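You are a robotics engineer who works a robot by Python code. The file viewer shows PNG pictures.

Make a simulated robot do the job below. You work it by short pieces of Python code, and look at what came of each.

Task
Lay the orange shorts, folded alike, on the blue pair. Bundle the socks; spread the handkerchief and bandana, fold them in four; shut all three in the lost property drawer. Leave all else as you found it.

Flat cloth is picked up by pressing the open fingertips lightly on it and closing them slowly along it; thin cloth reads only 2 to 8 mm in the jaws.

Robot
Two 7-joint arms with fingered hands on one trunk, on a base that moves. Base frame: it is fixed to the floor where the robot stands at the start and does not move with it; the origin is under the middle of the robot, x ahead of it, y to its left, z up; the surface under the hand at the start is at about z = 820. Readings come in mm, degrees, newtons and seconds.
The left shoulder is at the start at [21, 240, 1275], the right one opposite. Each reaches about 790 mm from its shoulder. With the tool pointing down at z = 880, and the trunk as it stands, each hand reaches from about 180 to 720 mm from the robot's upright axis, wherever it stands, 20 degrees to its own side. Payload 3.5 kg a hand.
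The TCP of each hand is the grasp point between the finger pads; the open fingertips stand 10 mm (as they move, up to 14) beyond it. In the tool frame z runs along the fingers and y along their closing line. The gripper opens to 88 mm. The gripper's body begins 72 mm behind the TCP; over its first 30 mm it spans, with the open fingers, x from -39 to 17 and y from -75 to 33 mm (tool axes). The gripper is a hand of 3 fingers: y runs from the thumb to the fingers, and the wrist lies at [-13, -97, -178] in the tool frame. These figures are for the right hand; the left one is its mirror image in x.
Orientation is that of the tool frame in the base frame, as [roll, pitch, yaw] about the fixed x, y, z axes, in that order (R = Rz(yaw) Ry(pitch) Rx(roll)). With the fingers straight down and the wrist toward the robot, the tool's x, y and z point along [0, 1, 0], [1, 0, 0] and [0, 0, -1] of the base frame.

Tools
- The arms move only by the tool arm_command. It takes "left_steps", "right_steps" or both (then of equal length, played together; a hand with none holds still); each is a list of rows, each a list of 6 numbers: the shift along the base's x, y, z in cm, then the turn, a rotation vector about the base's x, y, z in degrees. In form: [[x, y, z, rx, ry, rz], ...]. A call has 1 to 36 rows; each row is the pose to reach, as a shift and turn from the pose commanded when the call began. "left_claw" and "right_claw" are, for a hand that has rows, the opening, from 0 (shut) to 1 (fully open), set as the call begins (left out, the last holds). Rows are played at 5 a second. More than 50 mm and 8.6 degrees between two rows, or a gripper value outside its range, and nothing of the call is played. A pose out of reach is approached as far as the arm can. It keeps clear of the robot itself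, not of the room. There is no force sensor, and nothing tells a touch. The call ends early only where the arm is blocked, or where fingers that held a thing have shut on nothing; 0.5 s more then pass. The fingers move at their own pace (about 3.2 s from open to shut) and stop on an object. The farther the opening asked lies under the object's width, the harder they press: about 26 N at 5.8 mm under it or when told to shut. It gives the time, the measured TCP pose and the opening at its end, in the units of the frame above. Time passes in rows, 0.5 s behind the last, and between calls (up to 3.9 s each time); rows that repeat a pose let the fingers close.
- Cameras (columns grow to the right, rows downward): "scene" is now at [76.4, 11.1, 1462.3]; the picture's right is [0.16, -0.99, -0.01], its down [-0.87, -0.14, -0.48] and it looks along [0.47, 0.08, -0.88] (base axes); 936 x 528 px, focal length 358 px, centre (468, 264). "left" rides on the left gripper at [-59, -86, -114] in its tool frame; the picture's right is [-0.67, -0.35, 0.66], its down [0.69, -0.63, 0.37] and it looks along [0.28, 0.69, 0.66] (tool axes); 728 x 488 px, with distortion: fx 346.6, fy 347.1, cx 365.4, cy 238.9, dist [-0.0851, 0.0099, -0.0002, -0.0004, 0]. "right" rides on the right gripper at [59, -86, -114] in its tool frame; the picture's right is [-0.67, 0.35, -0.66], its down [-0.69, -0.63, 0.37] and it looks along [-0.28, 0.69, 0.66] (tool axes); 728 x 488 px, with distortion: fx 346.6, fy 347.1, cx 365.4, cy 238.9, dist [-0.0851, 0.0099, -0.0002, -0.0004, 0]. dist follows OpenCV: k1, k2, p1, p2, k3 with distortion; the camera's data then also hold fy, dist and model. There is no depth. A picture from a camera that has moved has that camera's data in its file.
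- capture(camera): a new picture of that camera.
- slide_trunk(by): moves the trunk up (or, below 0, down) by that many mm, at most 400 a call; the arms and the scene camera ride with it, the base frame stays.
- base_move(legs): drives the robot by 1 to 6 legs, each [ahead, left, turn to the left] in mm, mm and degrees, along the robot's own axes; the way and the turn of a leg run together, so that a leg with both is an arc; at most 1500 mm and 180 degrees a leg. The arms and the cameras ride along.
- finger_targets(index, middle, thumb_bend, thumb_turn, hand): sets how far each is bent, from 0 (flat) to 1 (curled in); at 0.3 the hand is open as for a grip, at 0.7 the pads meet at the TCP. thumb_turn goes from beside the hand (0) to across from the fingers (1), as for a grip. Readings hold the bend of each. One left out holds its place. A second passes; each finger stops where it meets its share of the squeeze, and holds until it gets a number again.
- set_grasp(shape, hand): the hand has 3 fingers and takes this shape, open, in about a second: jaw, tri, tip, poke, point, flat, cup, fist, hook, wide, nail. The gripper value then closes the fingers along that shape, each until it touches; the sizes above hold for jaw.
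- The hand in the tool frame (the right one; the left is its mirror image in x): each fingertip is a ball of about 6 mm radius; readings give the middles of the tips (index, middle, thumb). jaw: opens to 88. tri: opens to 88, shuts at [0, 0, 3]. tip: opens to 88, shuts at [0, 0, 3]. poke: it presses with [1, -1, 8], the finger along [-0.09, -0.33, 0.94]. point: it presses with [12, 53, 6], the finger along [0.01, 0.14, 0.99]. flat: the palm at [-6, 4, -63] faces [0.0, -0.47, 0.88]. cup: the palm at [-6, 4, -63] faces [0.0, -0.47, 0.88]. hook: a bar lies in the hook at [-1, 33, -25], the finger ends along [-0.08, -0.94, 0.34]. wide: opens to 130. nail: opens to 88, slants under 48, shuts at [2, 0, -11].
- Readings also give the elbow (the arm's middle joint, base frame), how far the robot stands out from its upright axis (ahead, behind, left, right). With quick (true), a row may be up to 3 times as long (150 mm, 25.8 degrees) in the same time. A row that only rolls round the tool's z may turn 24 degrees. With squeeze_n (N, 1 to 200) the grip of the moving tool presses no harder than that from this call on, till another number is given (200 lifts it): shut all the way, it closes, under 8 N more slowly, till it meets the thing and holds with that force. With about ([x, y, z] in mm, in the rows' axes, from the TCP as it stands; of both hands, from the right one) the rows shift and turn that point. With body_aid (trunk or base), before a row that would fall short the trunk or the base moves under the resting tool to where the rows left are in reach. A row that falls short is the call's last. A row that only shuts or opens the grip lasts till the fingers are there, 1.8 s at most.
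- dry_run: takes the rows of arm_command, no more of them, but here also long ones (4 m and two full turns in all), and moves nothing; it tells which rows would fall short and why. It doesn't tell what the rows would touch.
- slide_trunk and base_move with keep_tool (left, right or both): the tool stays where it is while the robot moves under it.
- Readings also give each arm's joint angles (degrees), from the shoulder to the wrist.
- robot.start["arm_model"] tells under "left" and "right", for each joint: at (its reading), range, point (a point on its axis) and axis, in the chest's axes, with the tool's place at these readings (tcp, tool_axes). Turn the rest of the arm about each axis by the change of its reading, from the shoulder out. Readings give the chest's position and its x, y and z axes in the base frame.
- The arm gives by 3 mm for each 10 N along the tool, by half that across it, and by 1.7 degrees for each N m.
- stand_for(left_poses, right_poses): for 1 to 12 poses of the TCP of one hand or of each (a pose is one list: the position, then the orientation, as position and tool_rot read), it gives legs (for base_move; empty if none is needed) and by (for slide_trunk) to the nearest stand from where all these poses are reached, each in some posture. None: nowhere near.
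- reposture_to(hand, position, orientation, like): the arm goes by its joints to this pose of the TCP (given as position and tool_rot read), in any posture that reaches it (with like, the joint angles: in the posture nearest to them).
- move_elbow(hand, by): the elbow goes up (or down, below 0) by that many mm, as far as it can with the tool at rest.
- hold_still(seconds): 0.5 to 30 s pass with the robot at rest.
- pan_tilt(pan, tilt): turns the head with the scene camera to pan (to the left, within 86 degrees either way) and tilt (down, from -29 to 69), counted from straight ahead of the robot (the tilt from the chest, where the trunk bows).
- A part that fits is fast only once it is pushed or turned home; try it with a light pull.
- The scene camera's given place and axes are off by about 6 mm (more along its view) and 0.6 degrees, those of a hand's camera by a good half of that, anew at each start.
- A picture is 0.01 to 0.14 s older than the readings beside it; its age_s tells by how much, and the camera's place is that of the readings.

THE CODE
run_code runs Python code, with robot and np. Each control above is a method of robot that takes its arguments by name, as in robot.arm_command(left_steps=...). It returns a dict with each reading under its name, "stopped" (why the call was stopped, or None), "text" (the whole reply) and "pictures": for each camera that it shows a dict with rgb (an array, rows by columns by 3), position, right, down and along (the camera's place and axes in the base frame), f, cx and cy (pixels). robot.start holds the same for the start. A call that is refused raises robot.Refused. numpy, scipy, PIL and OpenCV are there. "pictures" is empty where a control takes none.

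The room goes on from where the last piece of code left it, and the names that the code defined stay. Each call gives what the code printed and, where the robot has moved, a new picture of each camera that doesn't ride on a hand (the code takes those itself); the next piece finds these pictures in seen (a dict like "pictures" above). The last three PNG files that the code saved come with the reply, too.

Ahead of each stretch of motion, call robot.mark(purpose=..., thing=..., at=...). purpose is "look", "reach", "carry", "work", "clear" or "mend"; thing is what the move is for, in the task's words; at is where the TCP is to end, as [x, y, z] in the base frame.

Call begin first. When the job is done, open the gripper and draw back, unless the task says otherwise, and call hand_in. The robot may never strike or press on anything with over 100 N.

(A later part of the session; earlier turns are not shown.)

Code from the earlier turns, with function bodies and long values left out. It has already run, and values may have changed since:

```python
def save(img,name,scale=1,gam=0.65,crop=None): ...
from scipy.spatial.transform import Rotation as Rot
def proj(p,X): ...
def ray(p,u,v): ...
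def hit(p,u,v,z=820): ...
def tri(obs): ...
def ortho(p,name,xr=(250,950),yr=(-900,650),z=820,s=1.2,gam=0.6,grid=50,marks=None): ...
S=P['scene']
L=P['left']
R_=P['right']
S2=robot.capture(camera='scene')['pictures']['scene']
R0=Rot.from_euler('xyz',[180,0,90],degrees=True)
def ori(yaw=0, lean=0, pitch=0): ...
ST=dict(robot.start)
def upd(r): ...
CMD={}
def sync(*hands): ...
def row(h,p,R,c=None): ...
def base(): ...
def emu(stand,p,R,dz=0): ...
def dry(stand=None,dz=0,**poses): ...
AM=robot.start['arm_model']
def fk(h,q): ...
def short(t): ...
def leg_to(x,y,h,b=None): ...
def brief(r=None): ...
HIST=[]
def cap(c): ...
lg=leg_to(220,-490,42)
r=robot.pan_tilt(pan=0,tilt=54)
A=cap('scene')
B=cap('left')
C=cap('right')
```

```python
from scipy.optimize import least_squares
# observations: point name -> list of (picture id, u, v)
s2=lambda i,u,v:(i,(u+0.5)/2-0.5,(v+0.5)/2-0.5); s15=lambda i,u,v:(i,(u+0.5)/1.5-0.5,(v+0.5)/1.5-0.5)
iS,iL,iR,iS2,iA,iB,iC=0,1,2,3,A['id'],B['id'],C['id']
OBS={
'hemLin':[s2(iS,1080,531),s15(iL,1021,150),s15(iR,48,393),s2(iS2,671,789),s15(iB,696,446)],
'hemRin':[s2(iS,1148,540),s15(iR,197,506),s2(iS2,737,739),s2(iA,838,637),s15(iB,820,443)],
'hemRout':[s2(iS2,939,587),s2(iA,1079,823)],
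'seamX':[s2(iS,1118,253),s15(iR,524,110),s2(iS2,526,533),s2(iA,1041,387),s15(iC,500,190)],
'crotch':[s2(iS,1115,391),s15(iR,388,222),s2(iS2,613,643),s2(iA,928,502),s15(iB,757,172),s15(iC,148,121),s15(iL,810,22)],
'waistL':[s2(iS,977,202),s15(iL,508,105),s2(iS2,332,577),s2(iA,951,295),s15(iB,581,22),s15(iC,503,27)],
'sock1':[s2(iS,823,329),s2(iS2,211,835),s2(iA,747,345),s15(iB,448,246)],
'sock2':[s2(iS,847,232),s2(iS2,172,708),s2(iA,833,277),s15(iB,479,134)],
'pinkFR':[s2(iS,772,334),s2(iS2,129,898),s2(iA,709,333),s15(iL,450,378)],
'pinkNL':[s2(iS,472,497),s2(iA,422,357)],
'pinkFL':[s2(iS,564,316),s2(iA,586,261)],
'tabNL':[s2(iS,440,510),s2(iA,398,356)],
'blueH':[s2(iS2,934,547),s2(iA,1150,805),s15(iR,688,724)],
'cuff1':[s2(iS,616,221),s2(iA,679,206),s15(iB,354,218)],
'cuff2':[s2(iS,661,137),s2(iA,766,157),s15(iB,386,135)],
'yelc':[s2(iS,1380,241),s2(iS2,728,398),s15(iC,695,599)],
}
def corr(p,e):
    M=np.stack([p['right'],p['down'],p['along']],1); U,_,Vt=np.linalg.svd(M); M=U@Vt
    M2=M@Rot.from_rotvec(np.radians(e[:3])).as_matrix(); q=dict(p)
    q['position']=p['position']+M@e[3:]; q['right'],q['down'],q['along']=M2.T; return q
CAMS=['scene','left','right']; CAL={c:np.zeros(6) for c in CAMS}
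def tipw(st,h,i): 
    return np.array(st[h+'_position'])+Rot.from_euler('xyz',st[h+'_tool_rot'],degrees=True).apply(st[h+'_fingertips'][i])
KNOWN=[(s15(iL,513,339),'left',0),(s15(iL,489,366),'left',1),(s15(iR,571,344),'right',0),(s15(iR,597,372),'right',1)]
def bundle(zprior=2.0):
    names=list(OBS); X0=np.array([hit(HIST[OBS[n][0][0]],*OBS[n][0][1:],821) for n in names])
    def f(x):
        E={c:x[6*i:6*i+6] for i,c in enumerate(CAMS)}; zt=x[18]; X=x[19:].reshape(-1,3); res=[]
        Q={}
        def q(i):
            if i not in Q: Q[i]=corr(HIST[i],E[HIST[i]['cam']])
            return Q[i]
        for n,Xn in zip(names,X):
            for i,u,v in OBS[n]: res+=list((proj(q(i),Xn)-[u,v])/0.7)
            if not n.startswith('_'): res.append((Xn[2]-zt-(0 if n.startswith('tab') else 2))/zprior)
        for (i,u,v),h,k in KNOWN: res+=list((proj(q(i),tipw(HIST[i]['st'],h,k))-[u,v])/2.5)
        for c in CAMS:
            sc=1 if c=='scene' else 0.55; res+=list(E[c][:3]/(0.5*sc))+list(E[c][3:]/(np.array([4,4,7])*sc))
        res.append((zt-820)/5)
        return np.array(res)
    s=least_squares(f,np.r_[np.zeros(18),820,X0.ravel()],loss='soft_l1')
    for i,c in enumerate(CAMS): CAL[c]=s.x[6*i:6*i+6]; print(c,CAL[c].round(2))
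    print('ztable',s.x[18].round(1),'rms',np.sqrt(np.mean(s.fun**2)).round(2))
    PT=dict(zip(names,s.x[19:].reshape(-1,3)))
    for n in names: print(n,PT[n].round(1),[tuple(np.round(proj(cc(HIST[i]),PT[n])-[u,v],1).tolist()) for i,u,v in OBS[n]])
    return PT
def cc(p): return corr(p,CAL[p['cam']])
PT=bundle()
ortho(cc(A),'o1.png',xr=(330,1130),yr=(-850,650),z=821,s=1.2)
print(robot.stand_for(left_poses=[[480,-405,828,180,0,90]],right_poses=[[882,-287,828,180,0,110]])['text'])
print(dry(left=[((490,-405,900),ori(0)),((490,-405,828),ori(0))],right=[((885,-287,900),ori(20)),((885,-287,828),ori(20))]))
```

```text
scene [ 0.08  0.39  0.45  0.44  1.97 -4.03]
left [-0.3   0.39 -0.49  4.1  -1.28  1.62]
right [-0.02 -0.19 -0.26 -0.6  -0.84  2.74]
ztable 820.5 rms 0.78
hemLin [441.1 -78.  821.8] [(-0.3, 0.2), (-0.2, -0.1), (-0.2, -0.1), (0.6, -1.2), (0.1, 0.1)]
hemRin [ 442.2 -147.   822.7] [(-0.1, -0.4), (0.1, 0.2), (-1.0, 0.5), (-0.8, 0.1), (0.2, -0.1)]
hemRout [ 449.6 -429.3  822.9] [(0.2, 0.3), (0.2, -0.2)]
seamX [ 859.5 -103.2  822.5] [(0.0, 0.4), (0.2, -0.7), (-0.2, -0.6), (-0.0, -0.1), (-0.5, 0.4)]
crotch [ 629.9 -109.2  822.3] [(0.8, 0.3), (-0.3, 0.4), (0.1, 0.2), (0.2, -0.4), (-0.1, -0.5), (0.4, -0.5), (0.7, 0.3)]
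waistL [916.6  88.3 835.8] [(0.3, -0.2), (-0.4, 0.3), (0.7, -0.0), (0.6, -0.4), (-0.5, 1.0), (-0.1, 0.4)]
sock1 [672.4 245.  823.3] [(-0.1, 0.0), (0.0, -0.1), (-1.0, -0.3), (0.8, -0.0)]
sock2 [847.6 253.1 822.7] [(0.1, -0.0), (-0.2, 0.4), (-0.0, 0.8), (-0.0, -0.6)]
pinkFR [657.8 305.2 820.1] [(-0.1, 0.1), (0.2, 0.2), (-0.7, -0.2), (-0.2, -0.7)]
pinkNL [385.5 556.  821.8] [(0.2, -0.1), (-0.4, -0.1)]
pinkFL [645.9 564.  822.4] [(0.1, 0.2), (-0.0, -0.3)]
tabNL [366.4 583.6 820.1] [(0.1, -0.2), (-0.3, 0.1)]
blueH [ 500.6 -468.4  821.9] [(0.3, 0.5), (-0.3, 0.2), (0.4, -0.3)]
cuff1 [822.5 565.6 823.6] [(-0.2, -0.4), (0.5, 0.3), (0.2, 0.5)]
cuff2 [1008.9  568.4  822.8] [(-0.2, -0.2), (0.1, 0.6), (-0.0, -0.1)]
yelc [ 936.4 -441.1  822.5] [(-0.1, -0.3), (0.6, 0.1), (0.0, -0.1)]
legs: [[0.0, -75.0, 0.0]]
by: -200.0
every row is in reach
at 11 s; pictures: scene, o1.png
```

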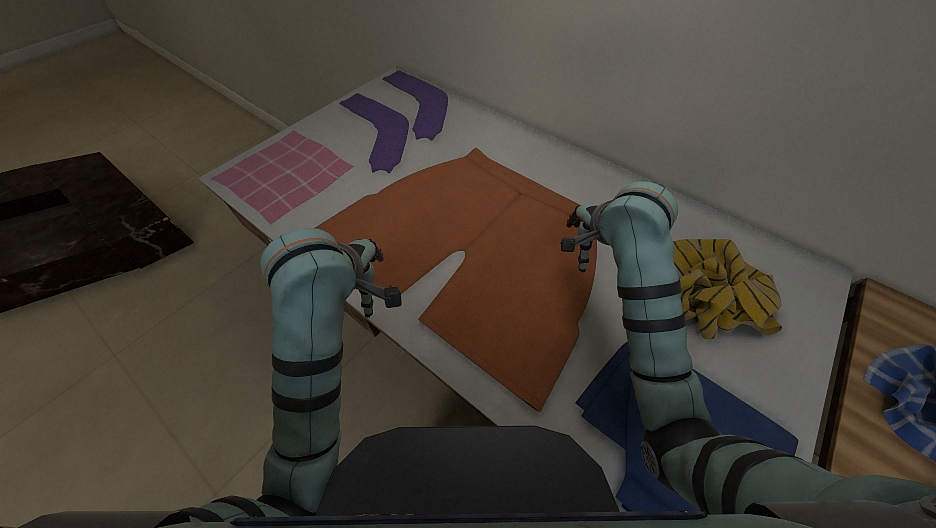

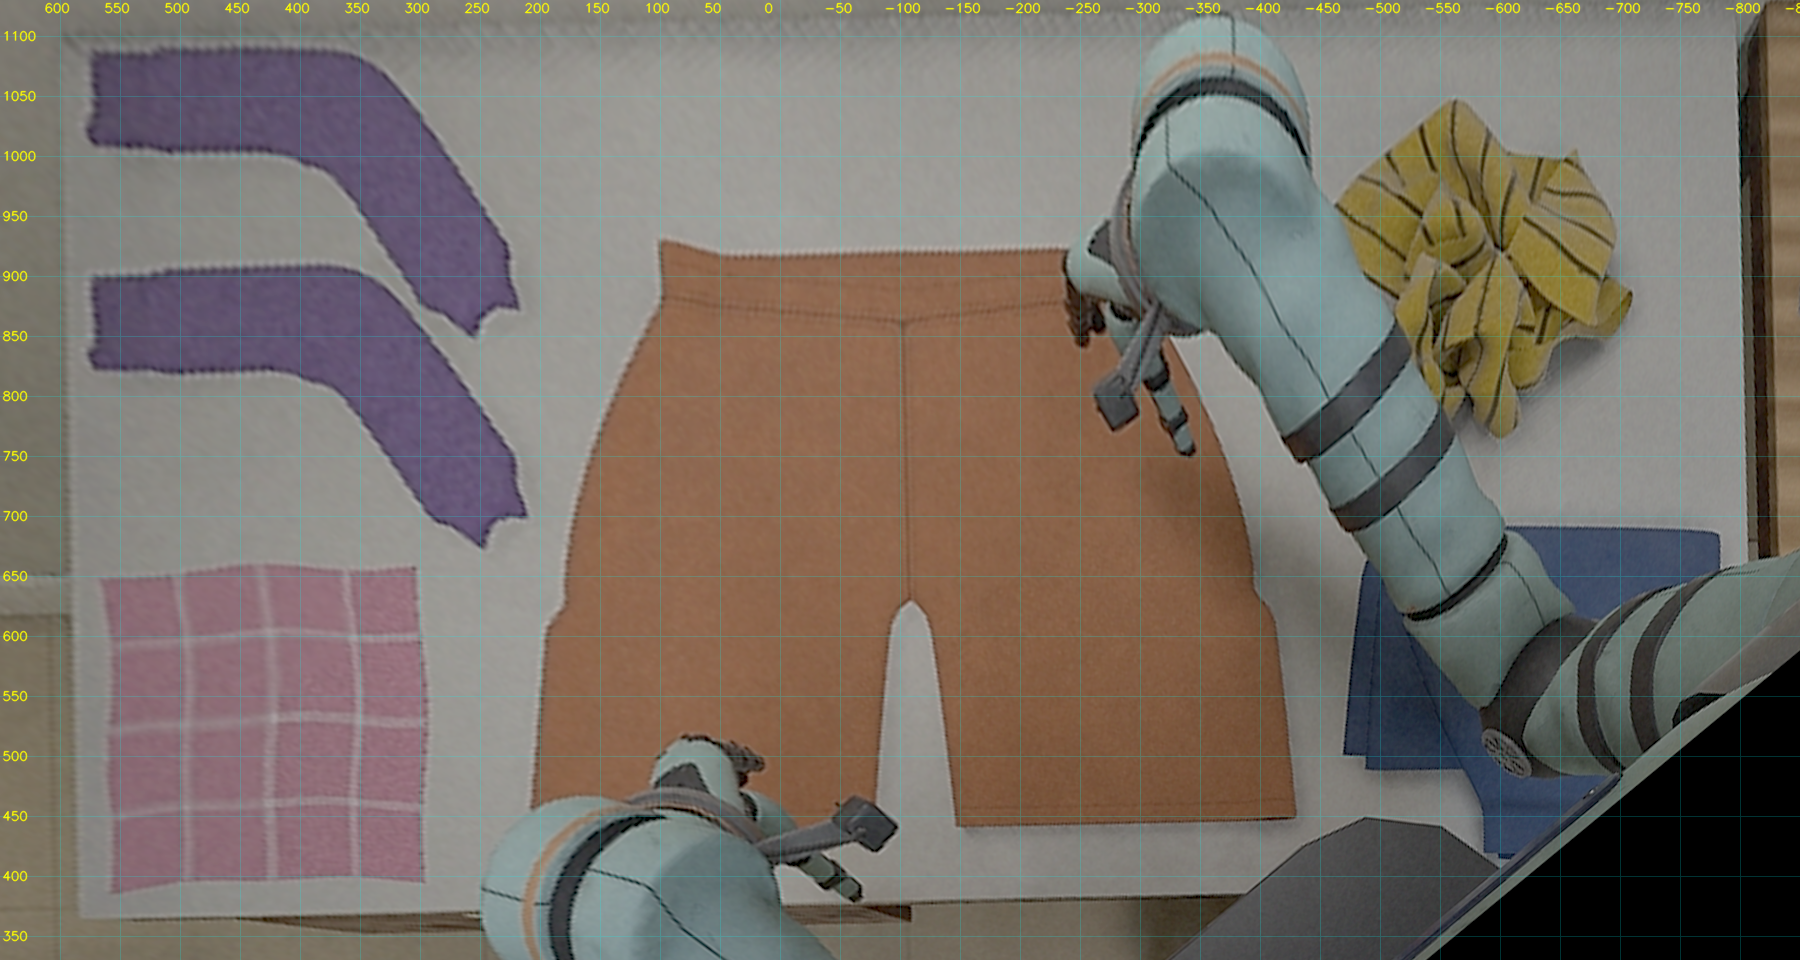

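```python
from scipy.interpolate import PchipInterpolator
ZT=820.5
def plan(wps,vmax=42,wmax=7.5,n=None,ease=True,start=None):
    """wps: {hand:[(p,R),...]} equal counts; returns {hand:[(p,R)] per row}"""
    hs=list(wps); K=len(wps[hs[0]])
    full={h:[(start or CMD)[h]]+[(np.array(p,float),R) for p,R in wps[h]] for h in hs}
    seg=[max(max(np.linalg.norm(full[h][i+1][0]-full[h][i][0])/vmax,np.degrees((full[h][i+1][1]*full[h][i][1].inv()).magnitude())/wmax) for h in hs)+1e-3 for i in range(K)]
    t=np.r_[0,np.cumsum(seg)]; F={}
    for h in hs:
        Pp=np.array([p for p,R in full[h]]); rv=np.array([(R*full[h][0][1].inv()).as_rotvec() for p,R in full[h]])
        F[h]=(PchipInterpolator(t,Pp),PchipInterpolator(t,rv))
    N=n or max(1,int(np.ceil(t[-1])))
    while True:
        u=np.arange(1,N+1)/N
        if ease and N>2:
            a=min(0.5,2.0/N); v=1/(1-a)
            u=np.where(u<a,v*u*u/(2*a),np.where(u>1-a,1-v*(1-u)**2/(2*a),v*(u-a/2)))
        out={h:[(F[h][0](x*t[-1]),Rot.from_rotvec(F[h][1](x*t[-1]))*full[h][0][1]) for x in u] for h in hs}
        ok=True
        for h in hs:
            q=[full[h][0]]+out[h]
            for a_,b_ in zip(q,q[1:]):
                if np.linalg.norm(a_[0]-b_[0])>min(49,vmax*1.15) or np.degrees((b_[1]*a_[1].inv()).magnitude())>min(8.4,wmax*1.15): ok=False
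        if ok: return out
        N+=1
def play(rows,claw=None,check=True,**kw):
    hs=list(rows); N=len(rows[hs[0]]); r=None
    for i in range(0,N,36):
        a={h+'_steps':[[float(x) for x in row(h,p,R)] for p,R in rows[h][i:i+36]] for h in hs}
        if check:
            t=robot.dry_run(**a)['text']
            if 'fall short' in t: print('NOT PLAYED:',t); return None
        for h in hs:
            if claw and h in claw and i==0: a[h+'_claw']=claw[h]
        r=robot.arm_command(**a,**kw); upd(r)
        for h in hs: CMD[h]=rows[h][i:i+36][-1]
        if r['stopped'] or 'short' in r['text']:
            print('!!',r['text'][:600]); sync(*hs); break
    brief(); return r
def move(claw=None,vmax=42,wmax=7.5,n=None,check=True,**wps):
    return play(plan(wps,vmax,wmax,n),claw,check)
robot.mark(purpose="reach",thing="orange shorts, right waist and hem corners",at=[878,-287,834])
move(left=[((470,-330,930),ori(15)),((497,-406,862),ori(6))],right=[((845,-293,915),ori(27)),((878,-287,866),ori(22))],claw={'left':0.62,'right':0.62})
A=cap('scene'); B=cap('left'); C=cap('right')
def tipmarks(h,st=None): return [tipw(st or ST,h,i) for i in range(3)]
ortho(cc(B),'l.png',xr=(400,650),yr=(-560,-260),z=822,s=3,grid=25,marks=tipmarks('left'))
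ortho(cc(C),'r.png',xr=(760,1010),yr=(-420,-120),z=822,s=3,grid=25,marks=tipmarks('right'))
save(np.hstack([B['rgb'],C['rgb']]),'c1.png',1.3)
```

```text
t 14.5 stopped: None base [202.1, -474.3, 40.0] chest [189.9, -486.3, 1275.7] pitch 1.9 travel [-350.0, 104.0]
  left [496.0, -407.0, 863.6] [180.0, -0.1, 96.0] err [-1.  -1.   1.6] open 54.0 tips [[-4.0, 33.4, 2.4], [9.6, 33.4, 3.1], [-0.5, -33.7, 3.6]] elbow [186.0, -213.0, 1004.0]
  right [878.6, -287.7, 865.5] [-179.9, 0.1, 112.2] err [ 0.6 -0.7 -0.5] open 55.9 tips [[4.7, 33.7, 3.2], [-9.1, 33.2, 3.5], [-1.4, -34.0, 3.2]] elbow [586.0, -534.0, 1081.0]
at 15 s; pictures: scene, l.png, r.png, c1.png
```

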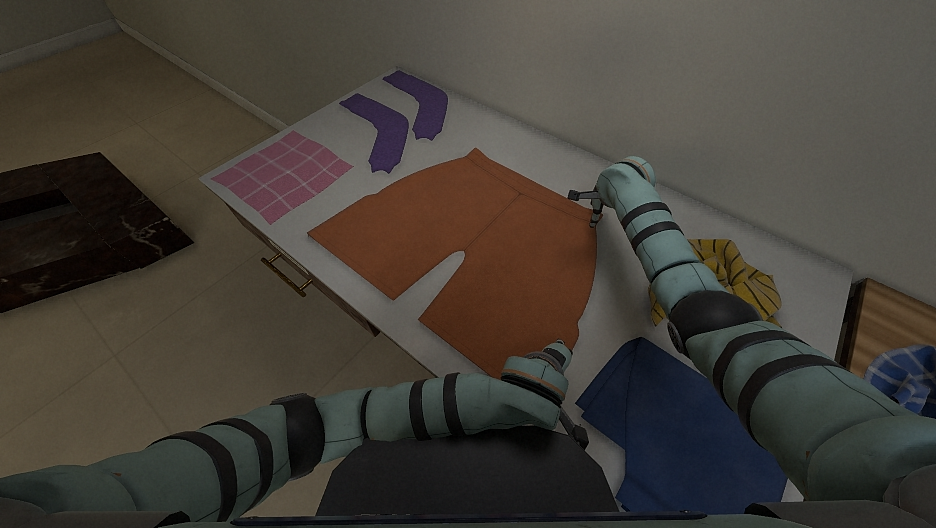

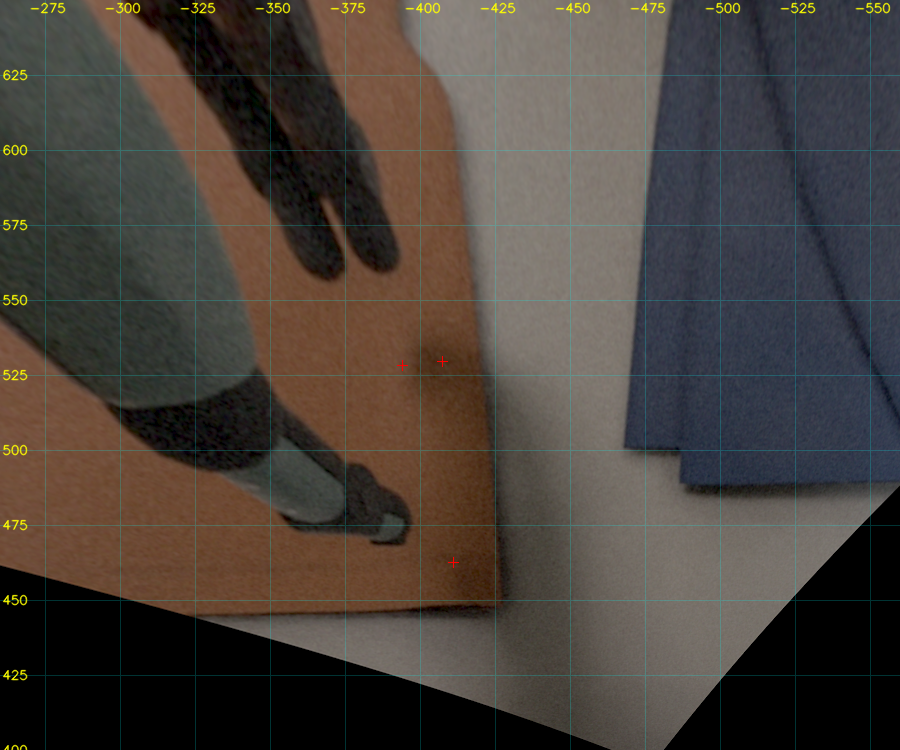

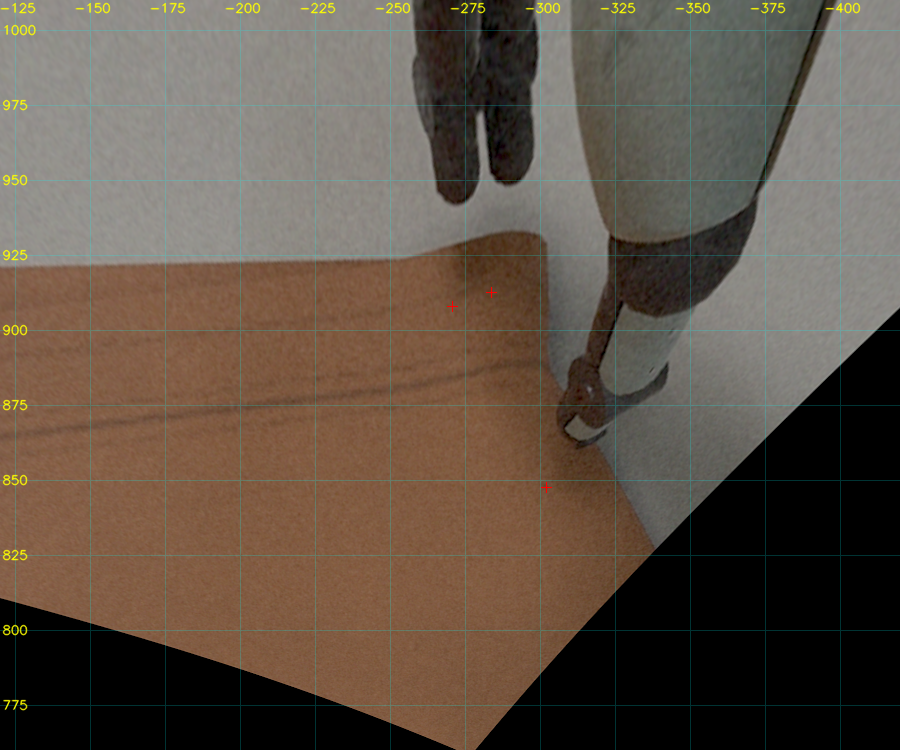

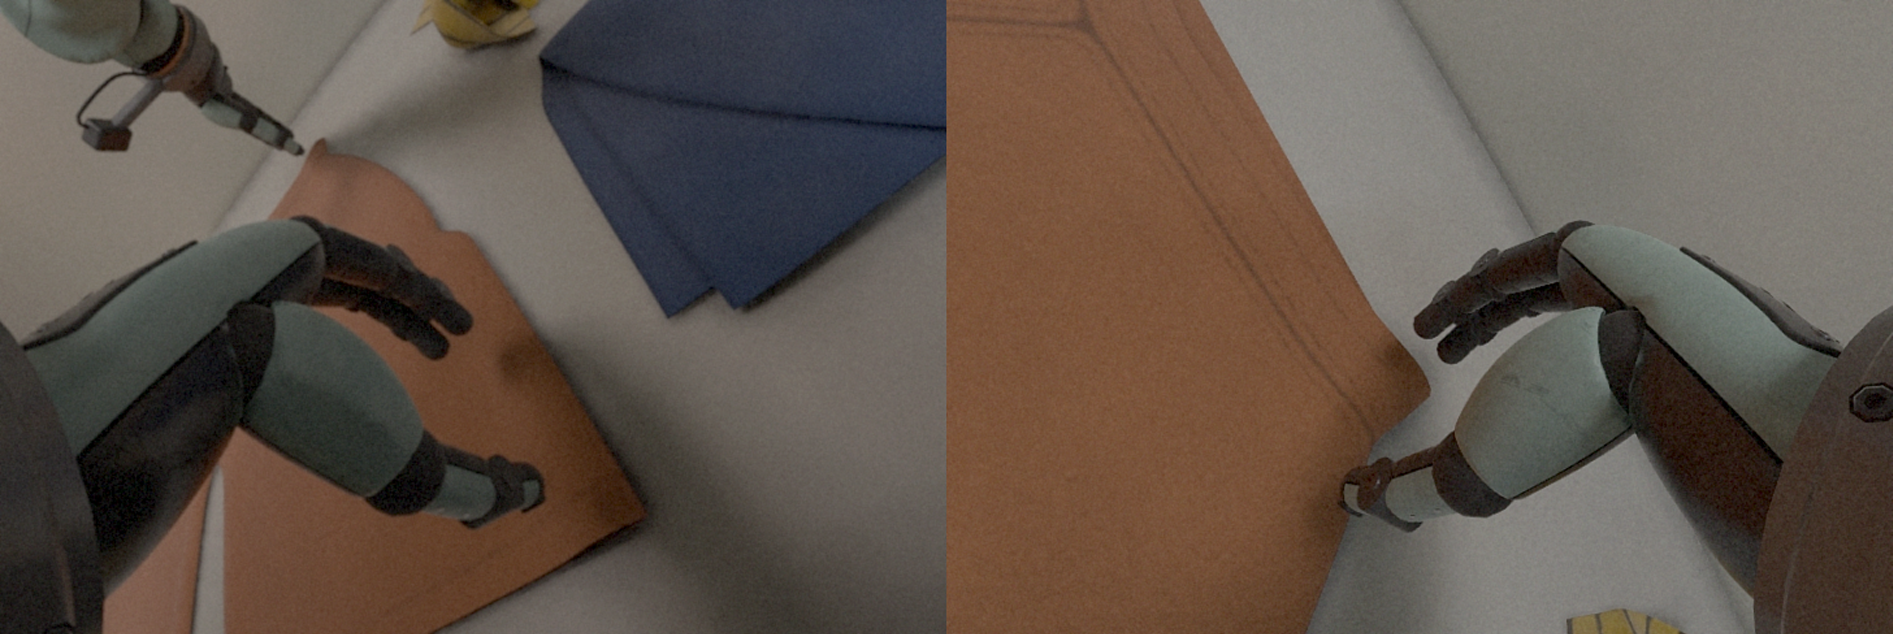

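```python
move(left=[((497,-406,829.5),ori(6))],right=[((872,-286,829.5),ori(22))],n=4)
print(ST['left_bend'],ST['right_bend'])
B=cap('left'); C=cap('right')
save(np.hstack([B['rgb'],C['rgb']]),'c1.png',1.3)
```

```text
t 15.7 stopped: None base [202.1, -474.3, 40.0] chest [188.6, -486.6, 1275.5] pitch 1.8 travel [-350.0, 104.0]
  left [496.0, -406.7, 831.6] [179.9, -0.2, 96.0] err [-1.  -0.7  2.1] open 54.0 tips [[-4.0, 33.4, 2.4], [9.6, 33.4, 3.1], [-0.5, -33.7, 3.6]] elbow [187.0, -209.0, 1006.0]
  right [872.7, -286.4, 831.8] [179.8, 0.1, 112.2] err [ 0.7 -0.4  2.3] open 56.1 tips [[4.7, 33.7, 3.2], [-9.1, 33.2, 3.5], [-1.4, -34.0, 3.2]] elbow [583.0, -526.0, 1081.0]
[0.45, 0.45, 0.46, 0.99] [0.45, 0.45, 0.44, 1.0]
at 16 s; pictures: scene, c1.png
```

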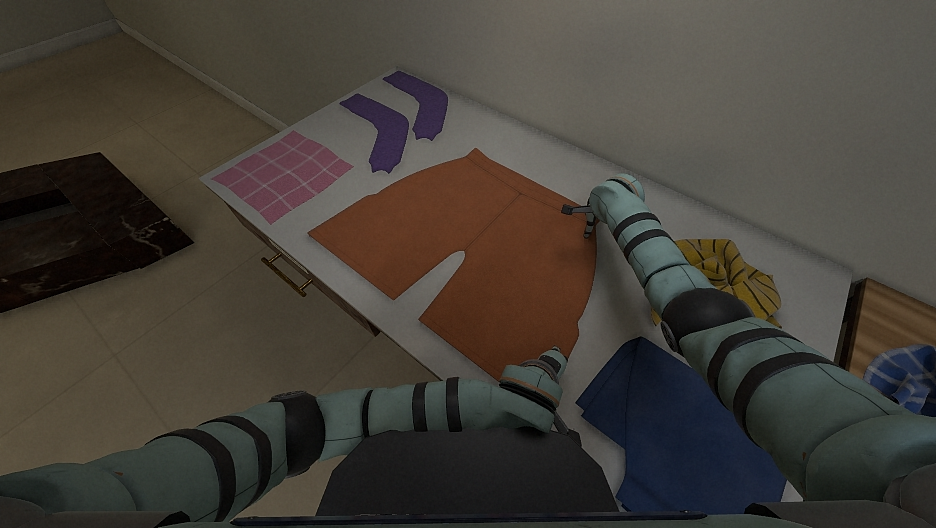

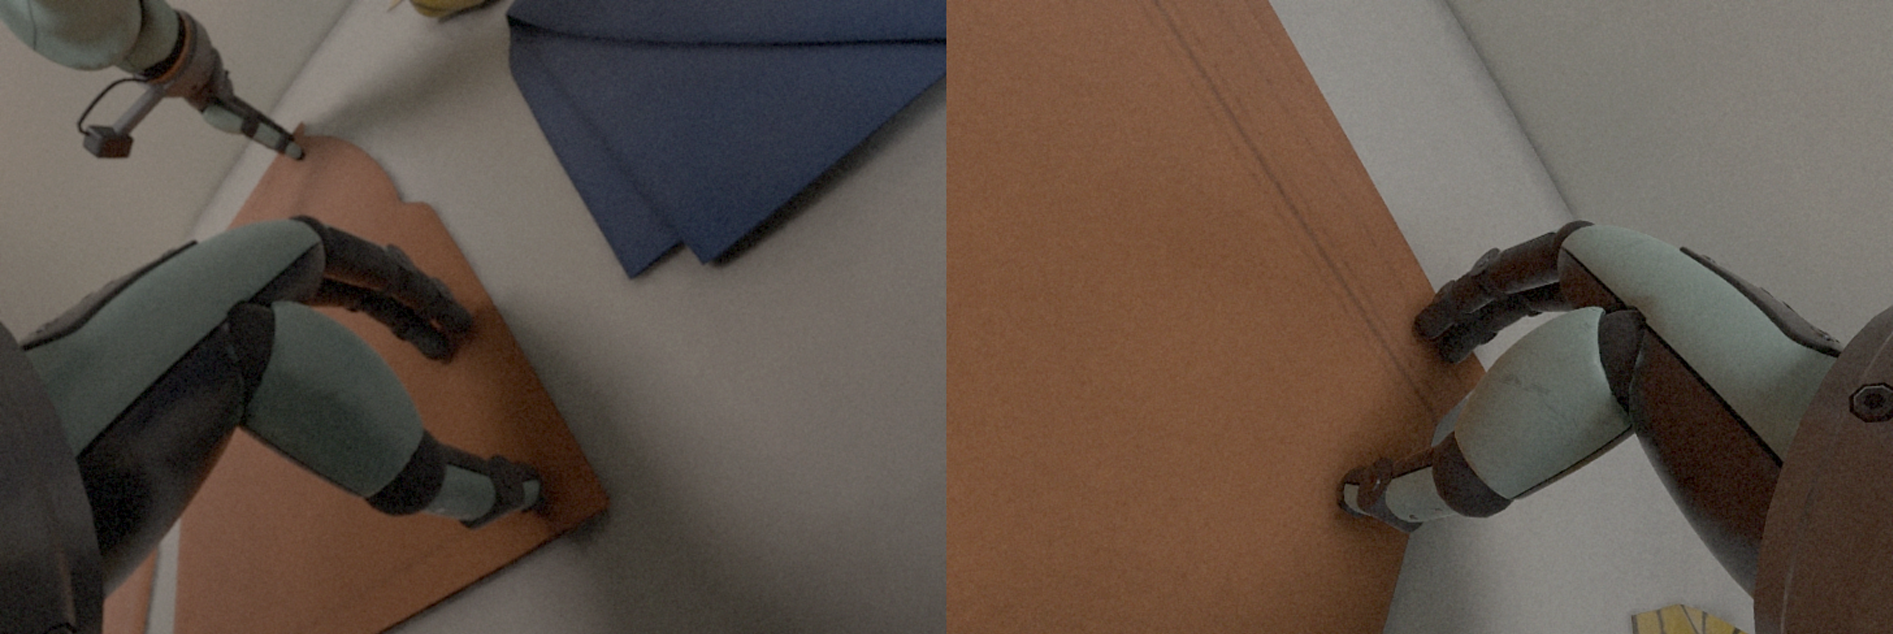

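```python
def pinch_rows(h,shift,dz=0.0,nclose=10,nhold=3):
    p,R=CMD[h]; y=R.apply([0,1,0]); y[2]=0; y/=np.linalg.norm(y)
    return [(p+y*shift*min(1,(i+1)/nclose)+[0,0,dz*min(1,(i+1)/2)],R) for i in range(nclose+nhold)]
robot.mark(purpose="work",thing="orange shorts, pinch the right side seam",at=[850,-295,830])
play({'left':pinch_rows('left',+23,-1.0),'right':pinch_rows('right',-21,0)},claw={'left':0,'right':0})
print(ST['left_bend'],ST['right_bend'])
B=cap('left'); C=cap('right')
save(np.hstack([B['rgb'],C['rgb']]),'c1.png',1.3)
```

```text
t 18.9 stopped: None base [202.1, -474.3, 40.0] chest [188.3, -486.5, 1275.4] pitch 1.8 travel [-350.0, 104.0]
  left [518.4, -404.4, 831.5] [179.9, -0.1, 96.0] err [-1.5 -0.8  3. ] open 0.0 tips [[-5.5, 0.6, 2.4], [9.2, 1.8, 2.6], [0.9, -10.4, 2.1]] elbow [202.9, -213.0, 1012.0]
  right [852.5, -292.9, 832.6] [179.9, 0.0, 112.3] err [-0.   1.   3.1] open 0.0 tips [[4.4, 2.9, 2.6], [-9.1, 3.7, 2.8], [1.1, -12.0, 3.2]] elbow [568.0, -544.0, 1059.0]
[0.71, 0.71, 0.67, 1.0] [0.7, 0.71, 0.69, 1.0]
at 19 s; pictures: scene, c1.png
```

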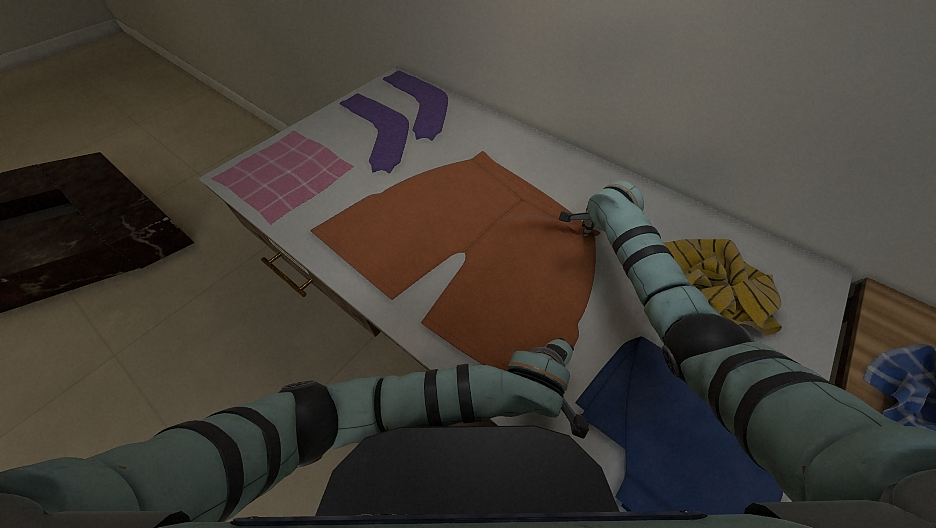

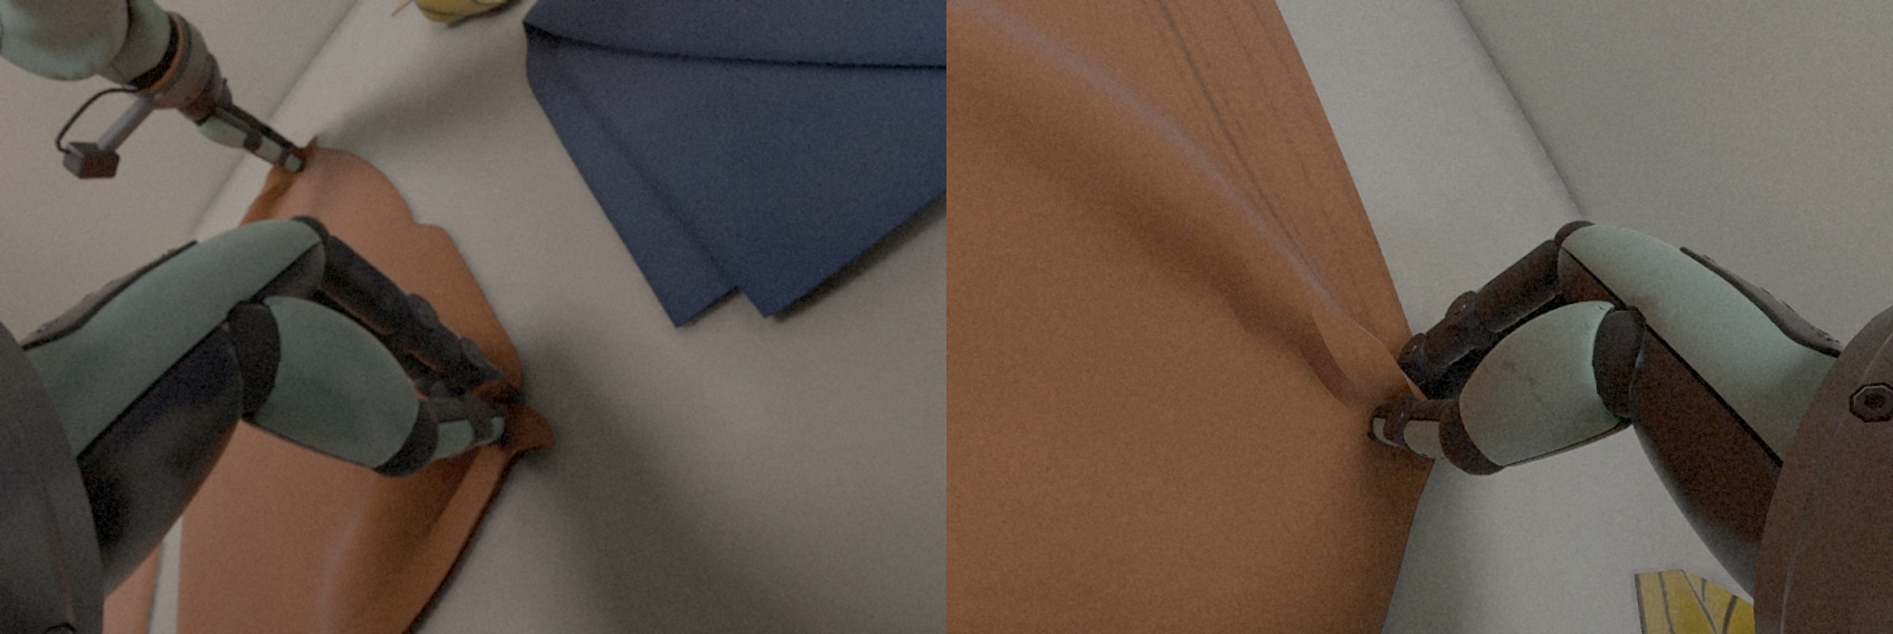

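```python
A=cap('scene')
ortho(cc(A),'o1.png',xr=(350,1000),yr=(-500,300),z=822,s=2,marks=tipmarks('left')+tipmarks('right'))
```

```text
at 19 s; pictures: o1.png
```

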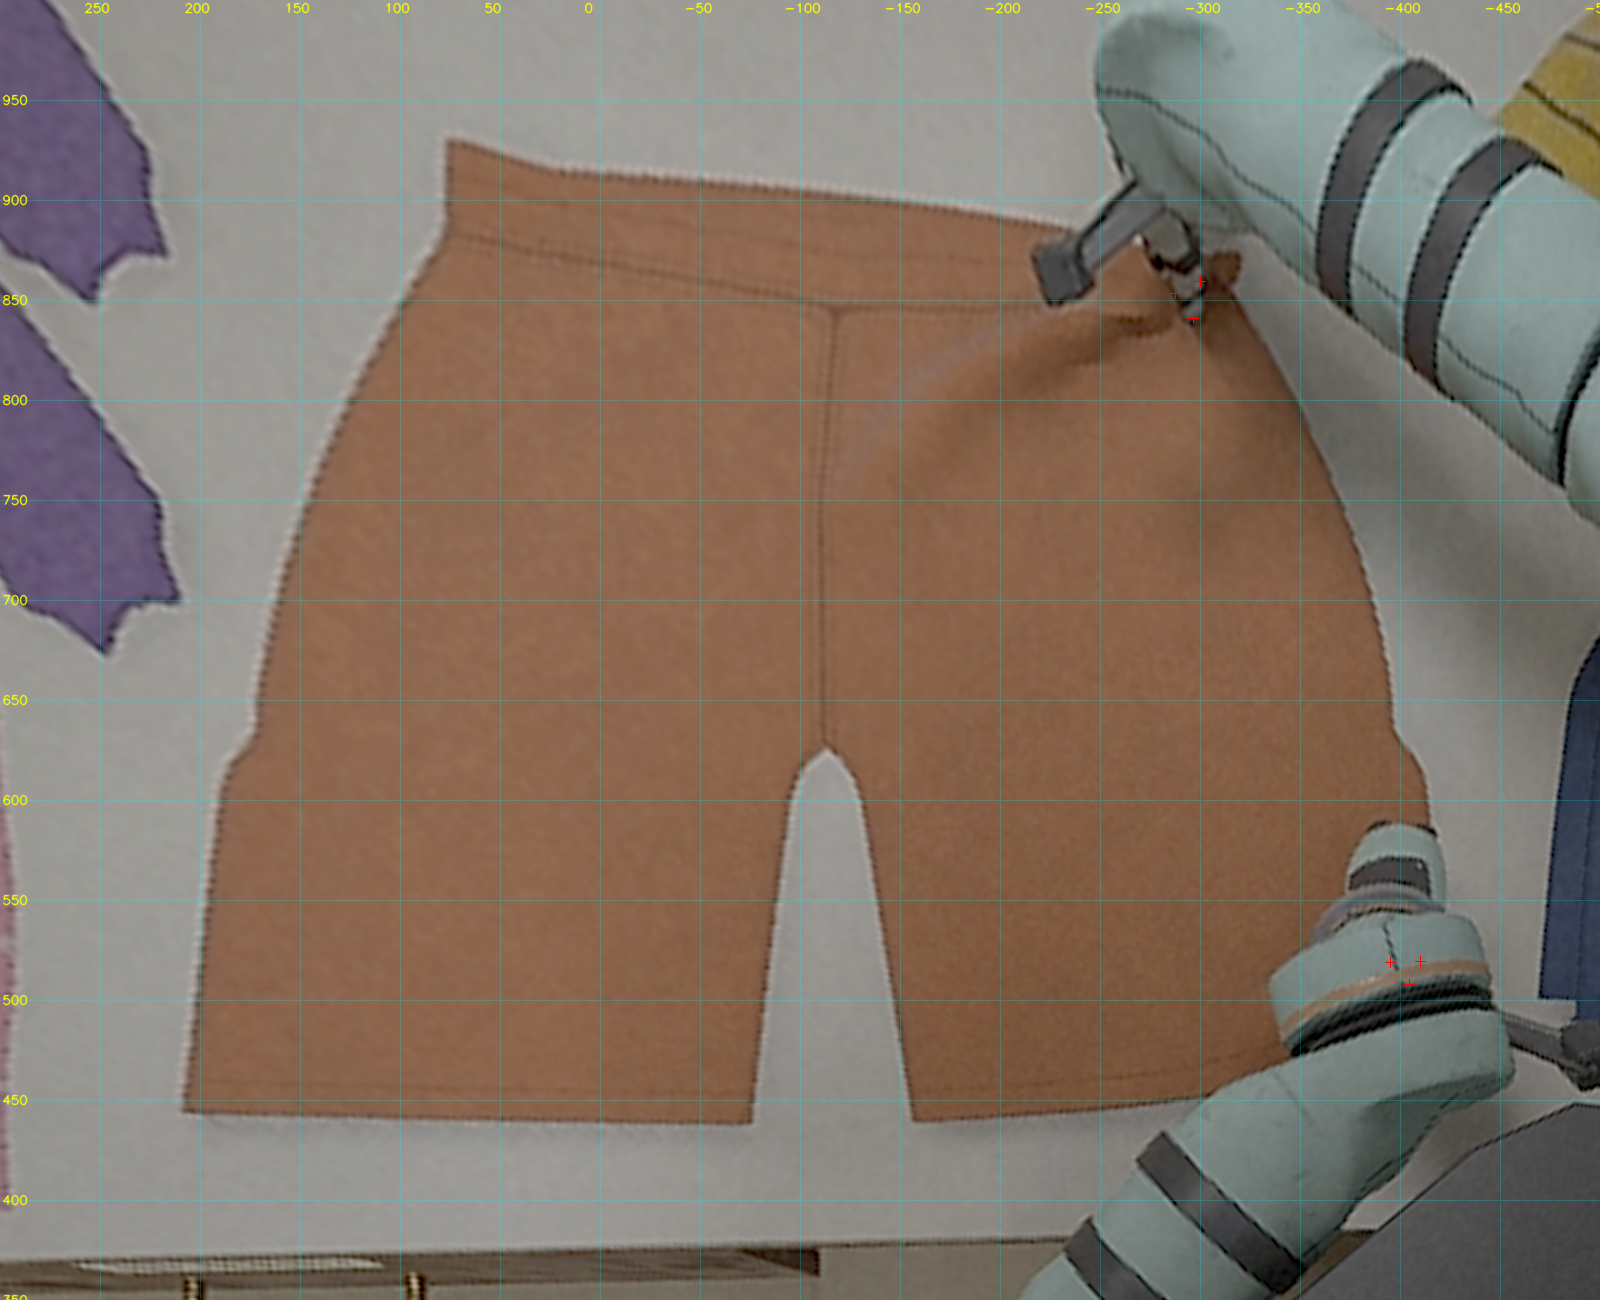

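```python
print(dry((190,-70,35),0,left=[((520,-113,1045),ori(0)),((524,40,955),ori(-3,15)),((526,178,842),ori(-6,35))],right=[((848,-30,960),ori(15)),((845,20,905),ori(10)),((843,76,842),ori(5))]))
robot.mark(purpose="work",thing="orange shorts, fold the right half over",at=[843,76,842])
move(left=[((521,-385,880),ori(6)),((525,-300,1030),ori(5))],right=[((854,-285,868),ori(22)),((856,-222,962),ori(22))],vmax=28)
A=cap('scene');B=cap('left'); C=cap('right')
save(A['rgb'],'s.png',2)
save(np.hstack([B['rgb'],C['rgb']]),'c1.png',1.3)
```

```text
every row is in reach
t 22.2 stopped: None base [202.1, -474.3, 40.0] chest [190.2, -485.2, 1275.4] pitch 1.9 travel [-350.0, 104.0]
  left [524.0, -299.9, 1031.3] [-179.9, -0.1, 95.0] err [-1.   0.1  1.3] open 0.0 tips [[-5.5, 0.6, 2.4], [8.1, 1.3, 3.0], [0.9, -10.4, 2.1]] elbow [243.0, -114.0, 1084.0]
  right [855.0, -222.1, 963.7] [-179.9, 0.1, 112.2] err [-1.  -0.1  1.7] open 0.0 tips [[5.5, 3.2, 4.3], [-9.3, 2.5, 2.0], [1.5, -10.5, 2.9]] elbow [583.0, -489.0, 1106.0]
at 22 s; pictures: scene, s.png, c1.png
```

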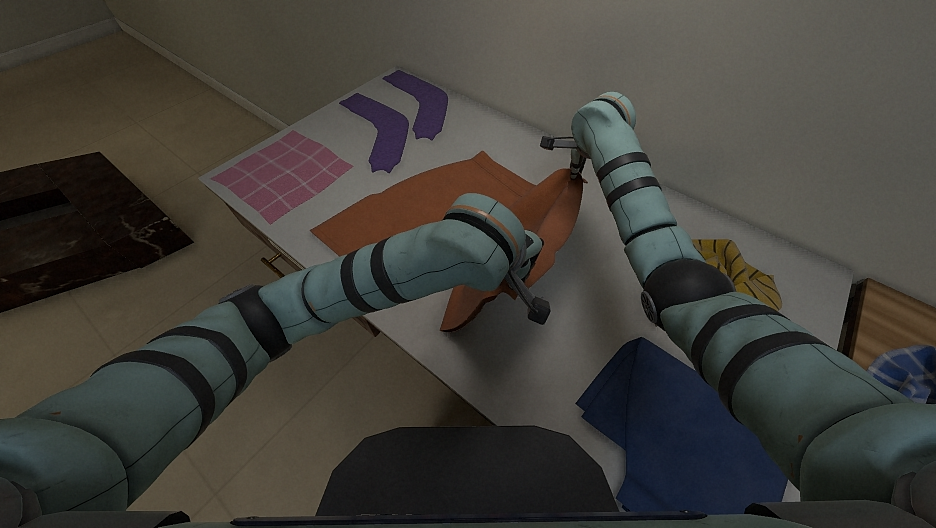

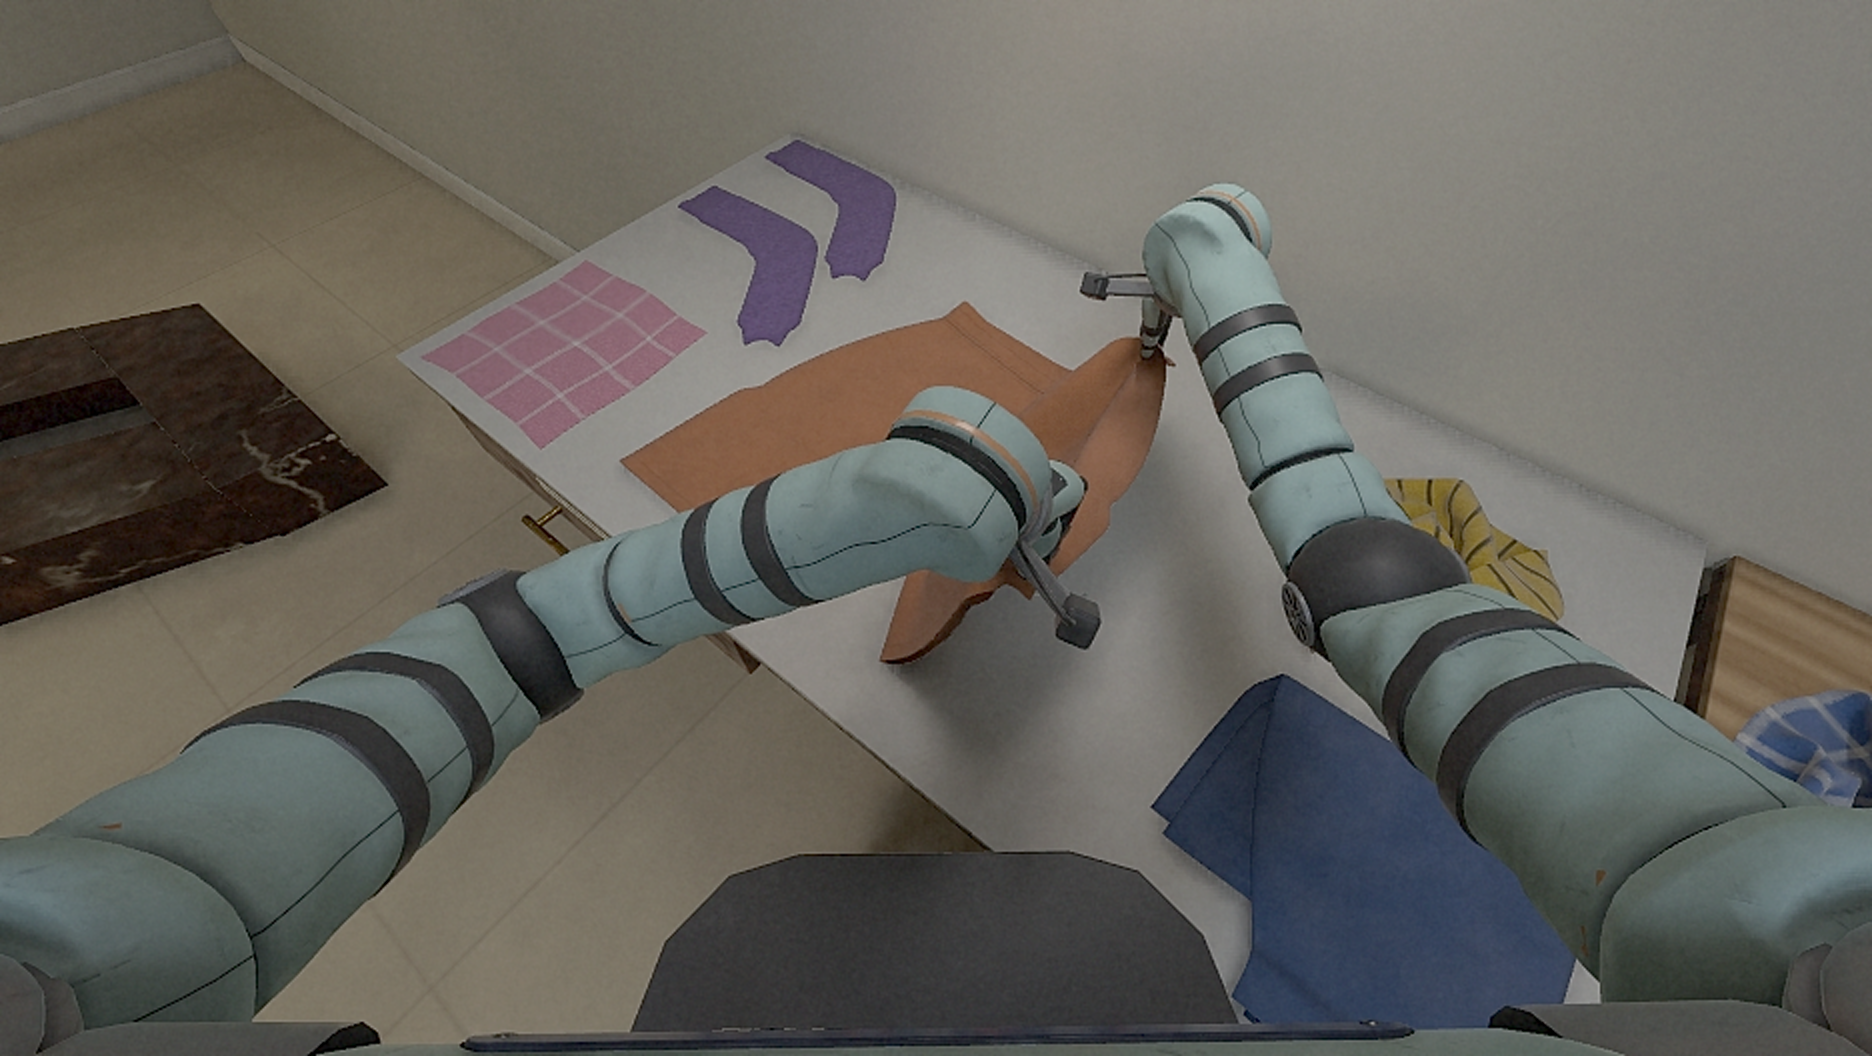

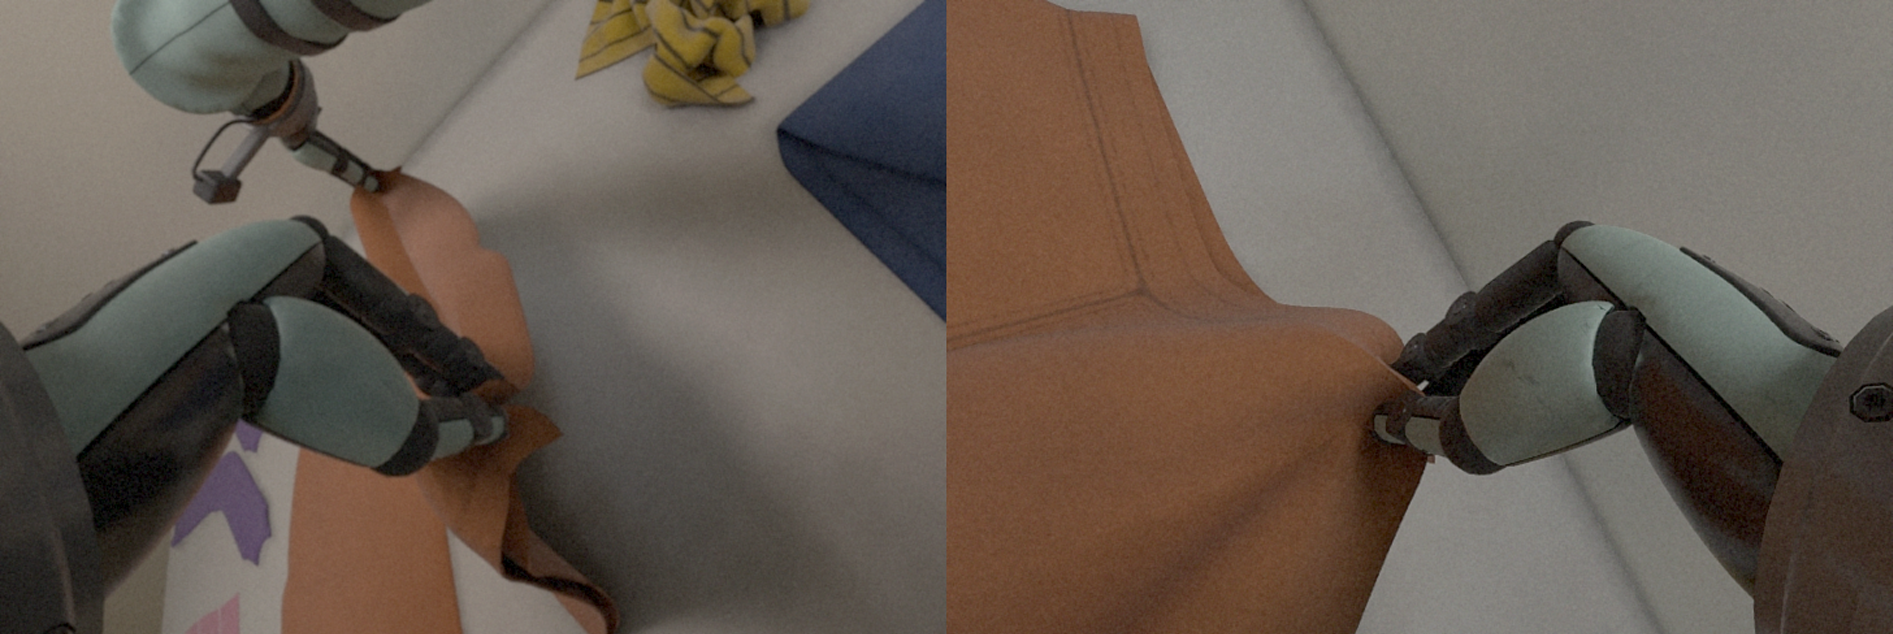

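```python
b=base()
r=robot.base_move(legs=[leg_to(b[0]-10,b[1]+185,b[2])]); upd(r); sync(); brief()
A=cap('scene');B=cap('left'); C=cap('right')
save(A['rgb'],'s.png',2)
save(np.hstack([B['rgb'],C['rgb']]),'c1.png',1.3)
for st in [(185,-70,35),(185,-100,38),(185,-120,40)]:
    print(st,dry(st,0,left=[CMD['left'],((524,40,955),ori(-3,15)),((526,178,842),ori(-6,35))],right=[CMD['right'],((845,20,905),ori(12)),((843,76,842),ori(8))]))
```

```text
t 24.4 stopped: None base [193.6, -290.8, 40.3] chest [180.5, -300.2, 1275.4] pitch 2.0 travel [-350.0, 104.0]
  left [514.4, -115.6, 1031.1] [-179.9, -0.1, 94.9] err [0. 0. 0.] open 0.0 tips [[-5.5, 0.6, 2.4], [8.1, 1.3, 3.0], [0.9, -10.4, 2.1]] elbow [234.0, 69.0, 1084.0]
  right [845.6, -38.8, 963.3] [-179.9, 0.2, 112.1] err [0. 0. 0.] open 0.0 tips [[5.5, 3.2, 4.3], [-9.3, 2.5, 2.0], [1.5, -10.5, 2.9]] elbow [574.0, -306.0, 1106.0]
(185, -70, 35) every row is in reach
(185, -100, 38) every row is in reach
(185, -120, 40) every row is in reach
at 26 s; pictures: scene, s.png, c1.png
```

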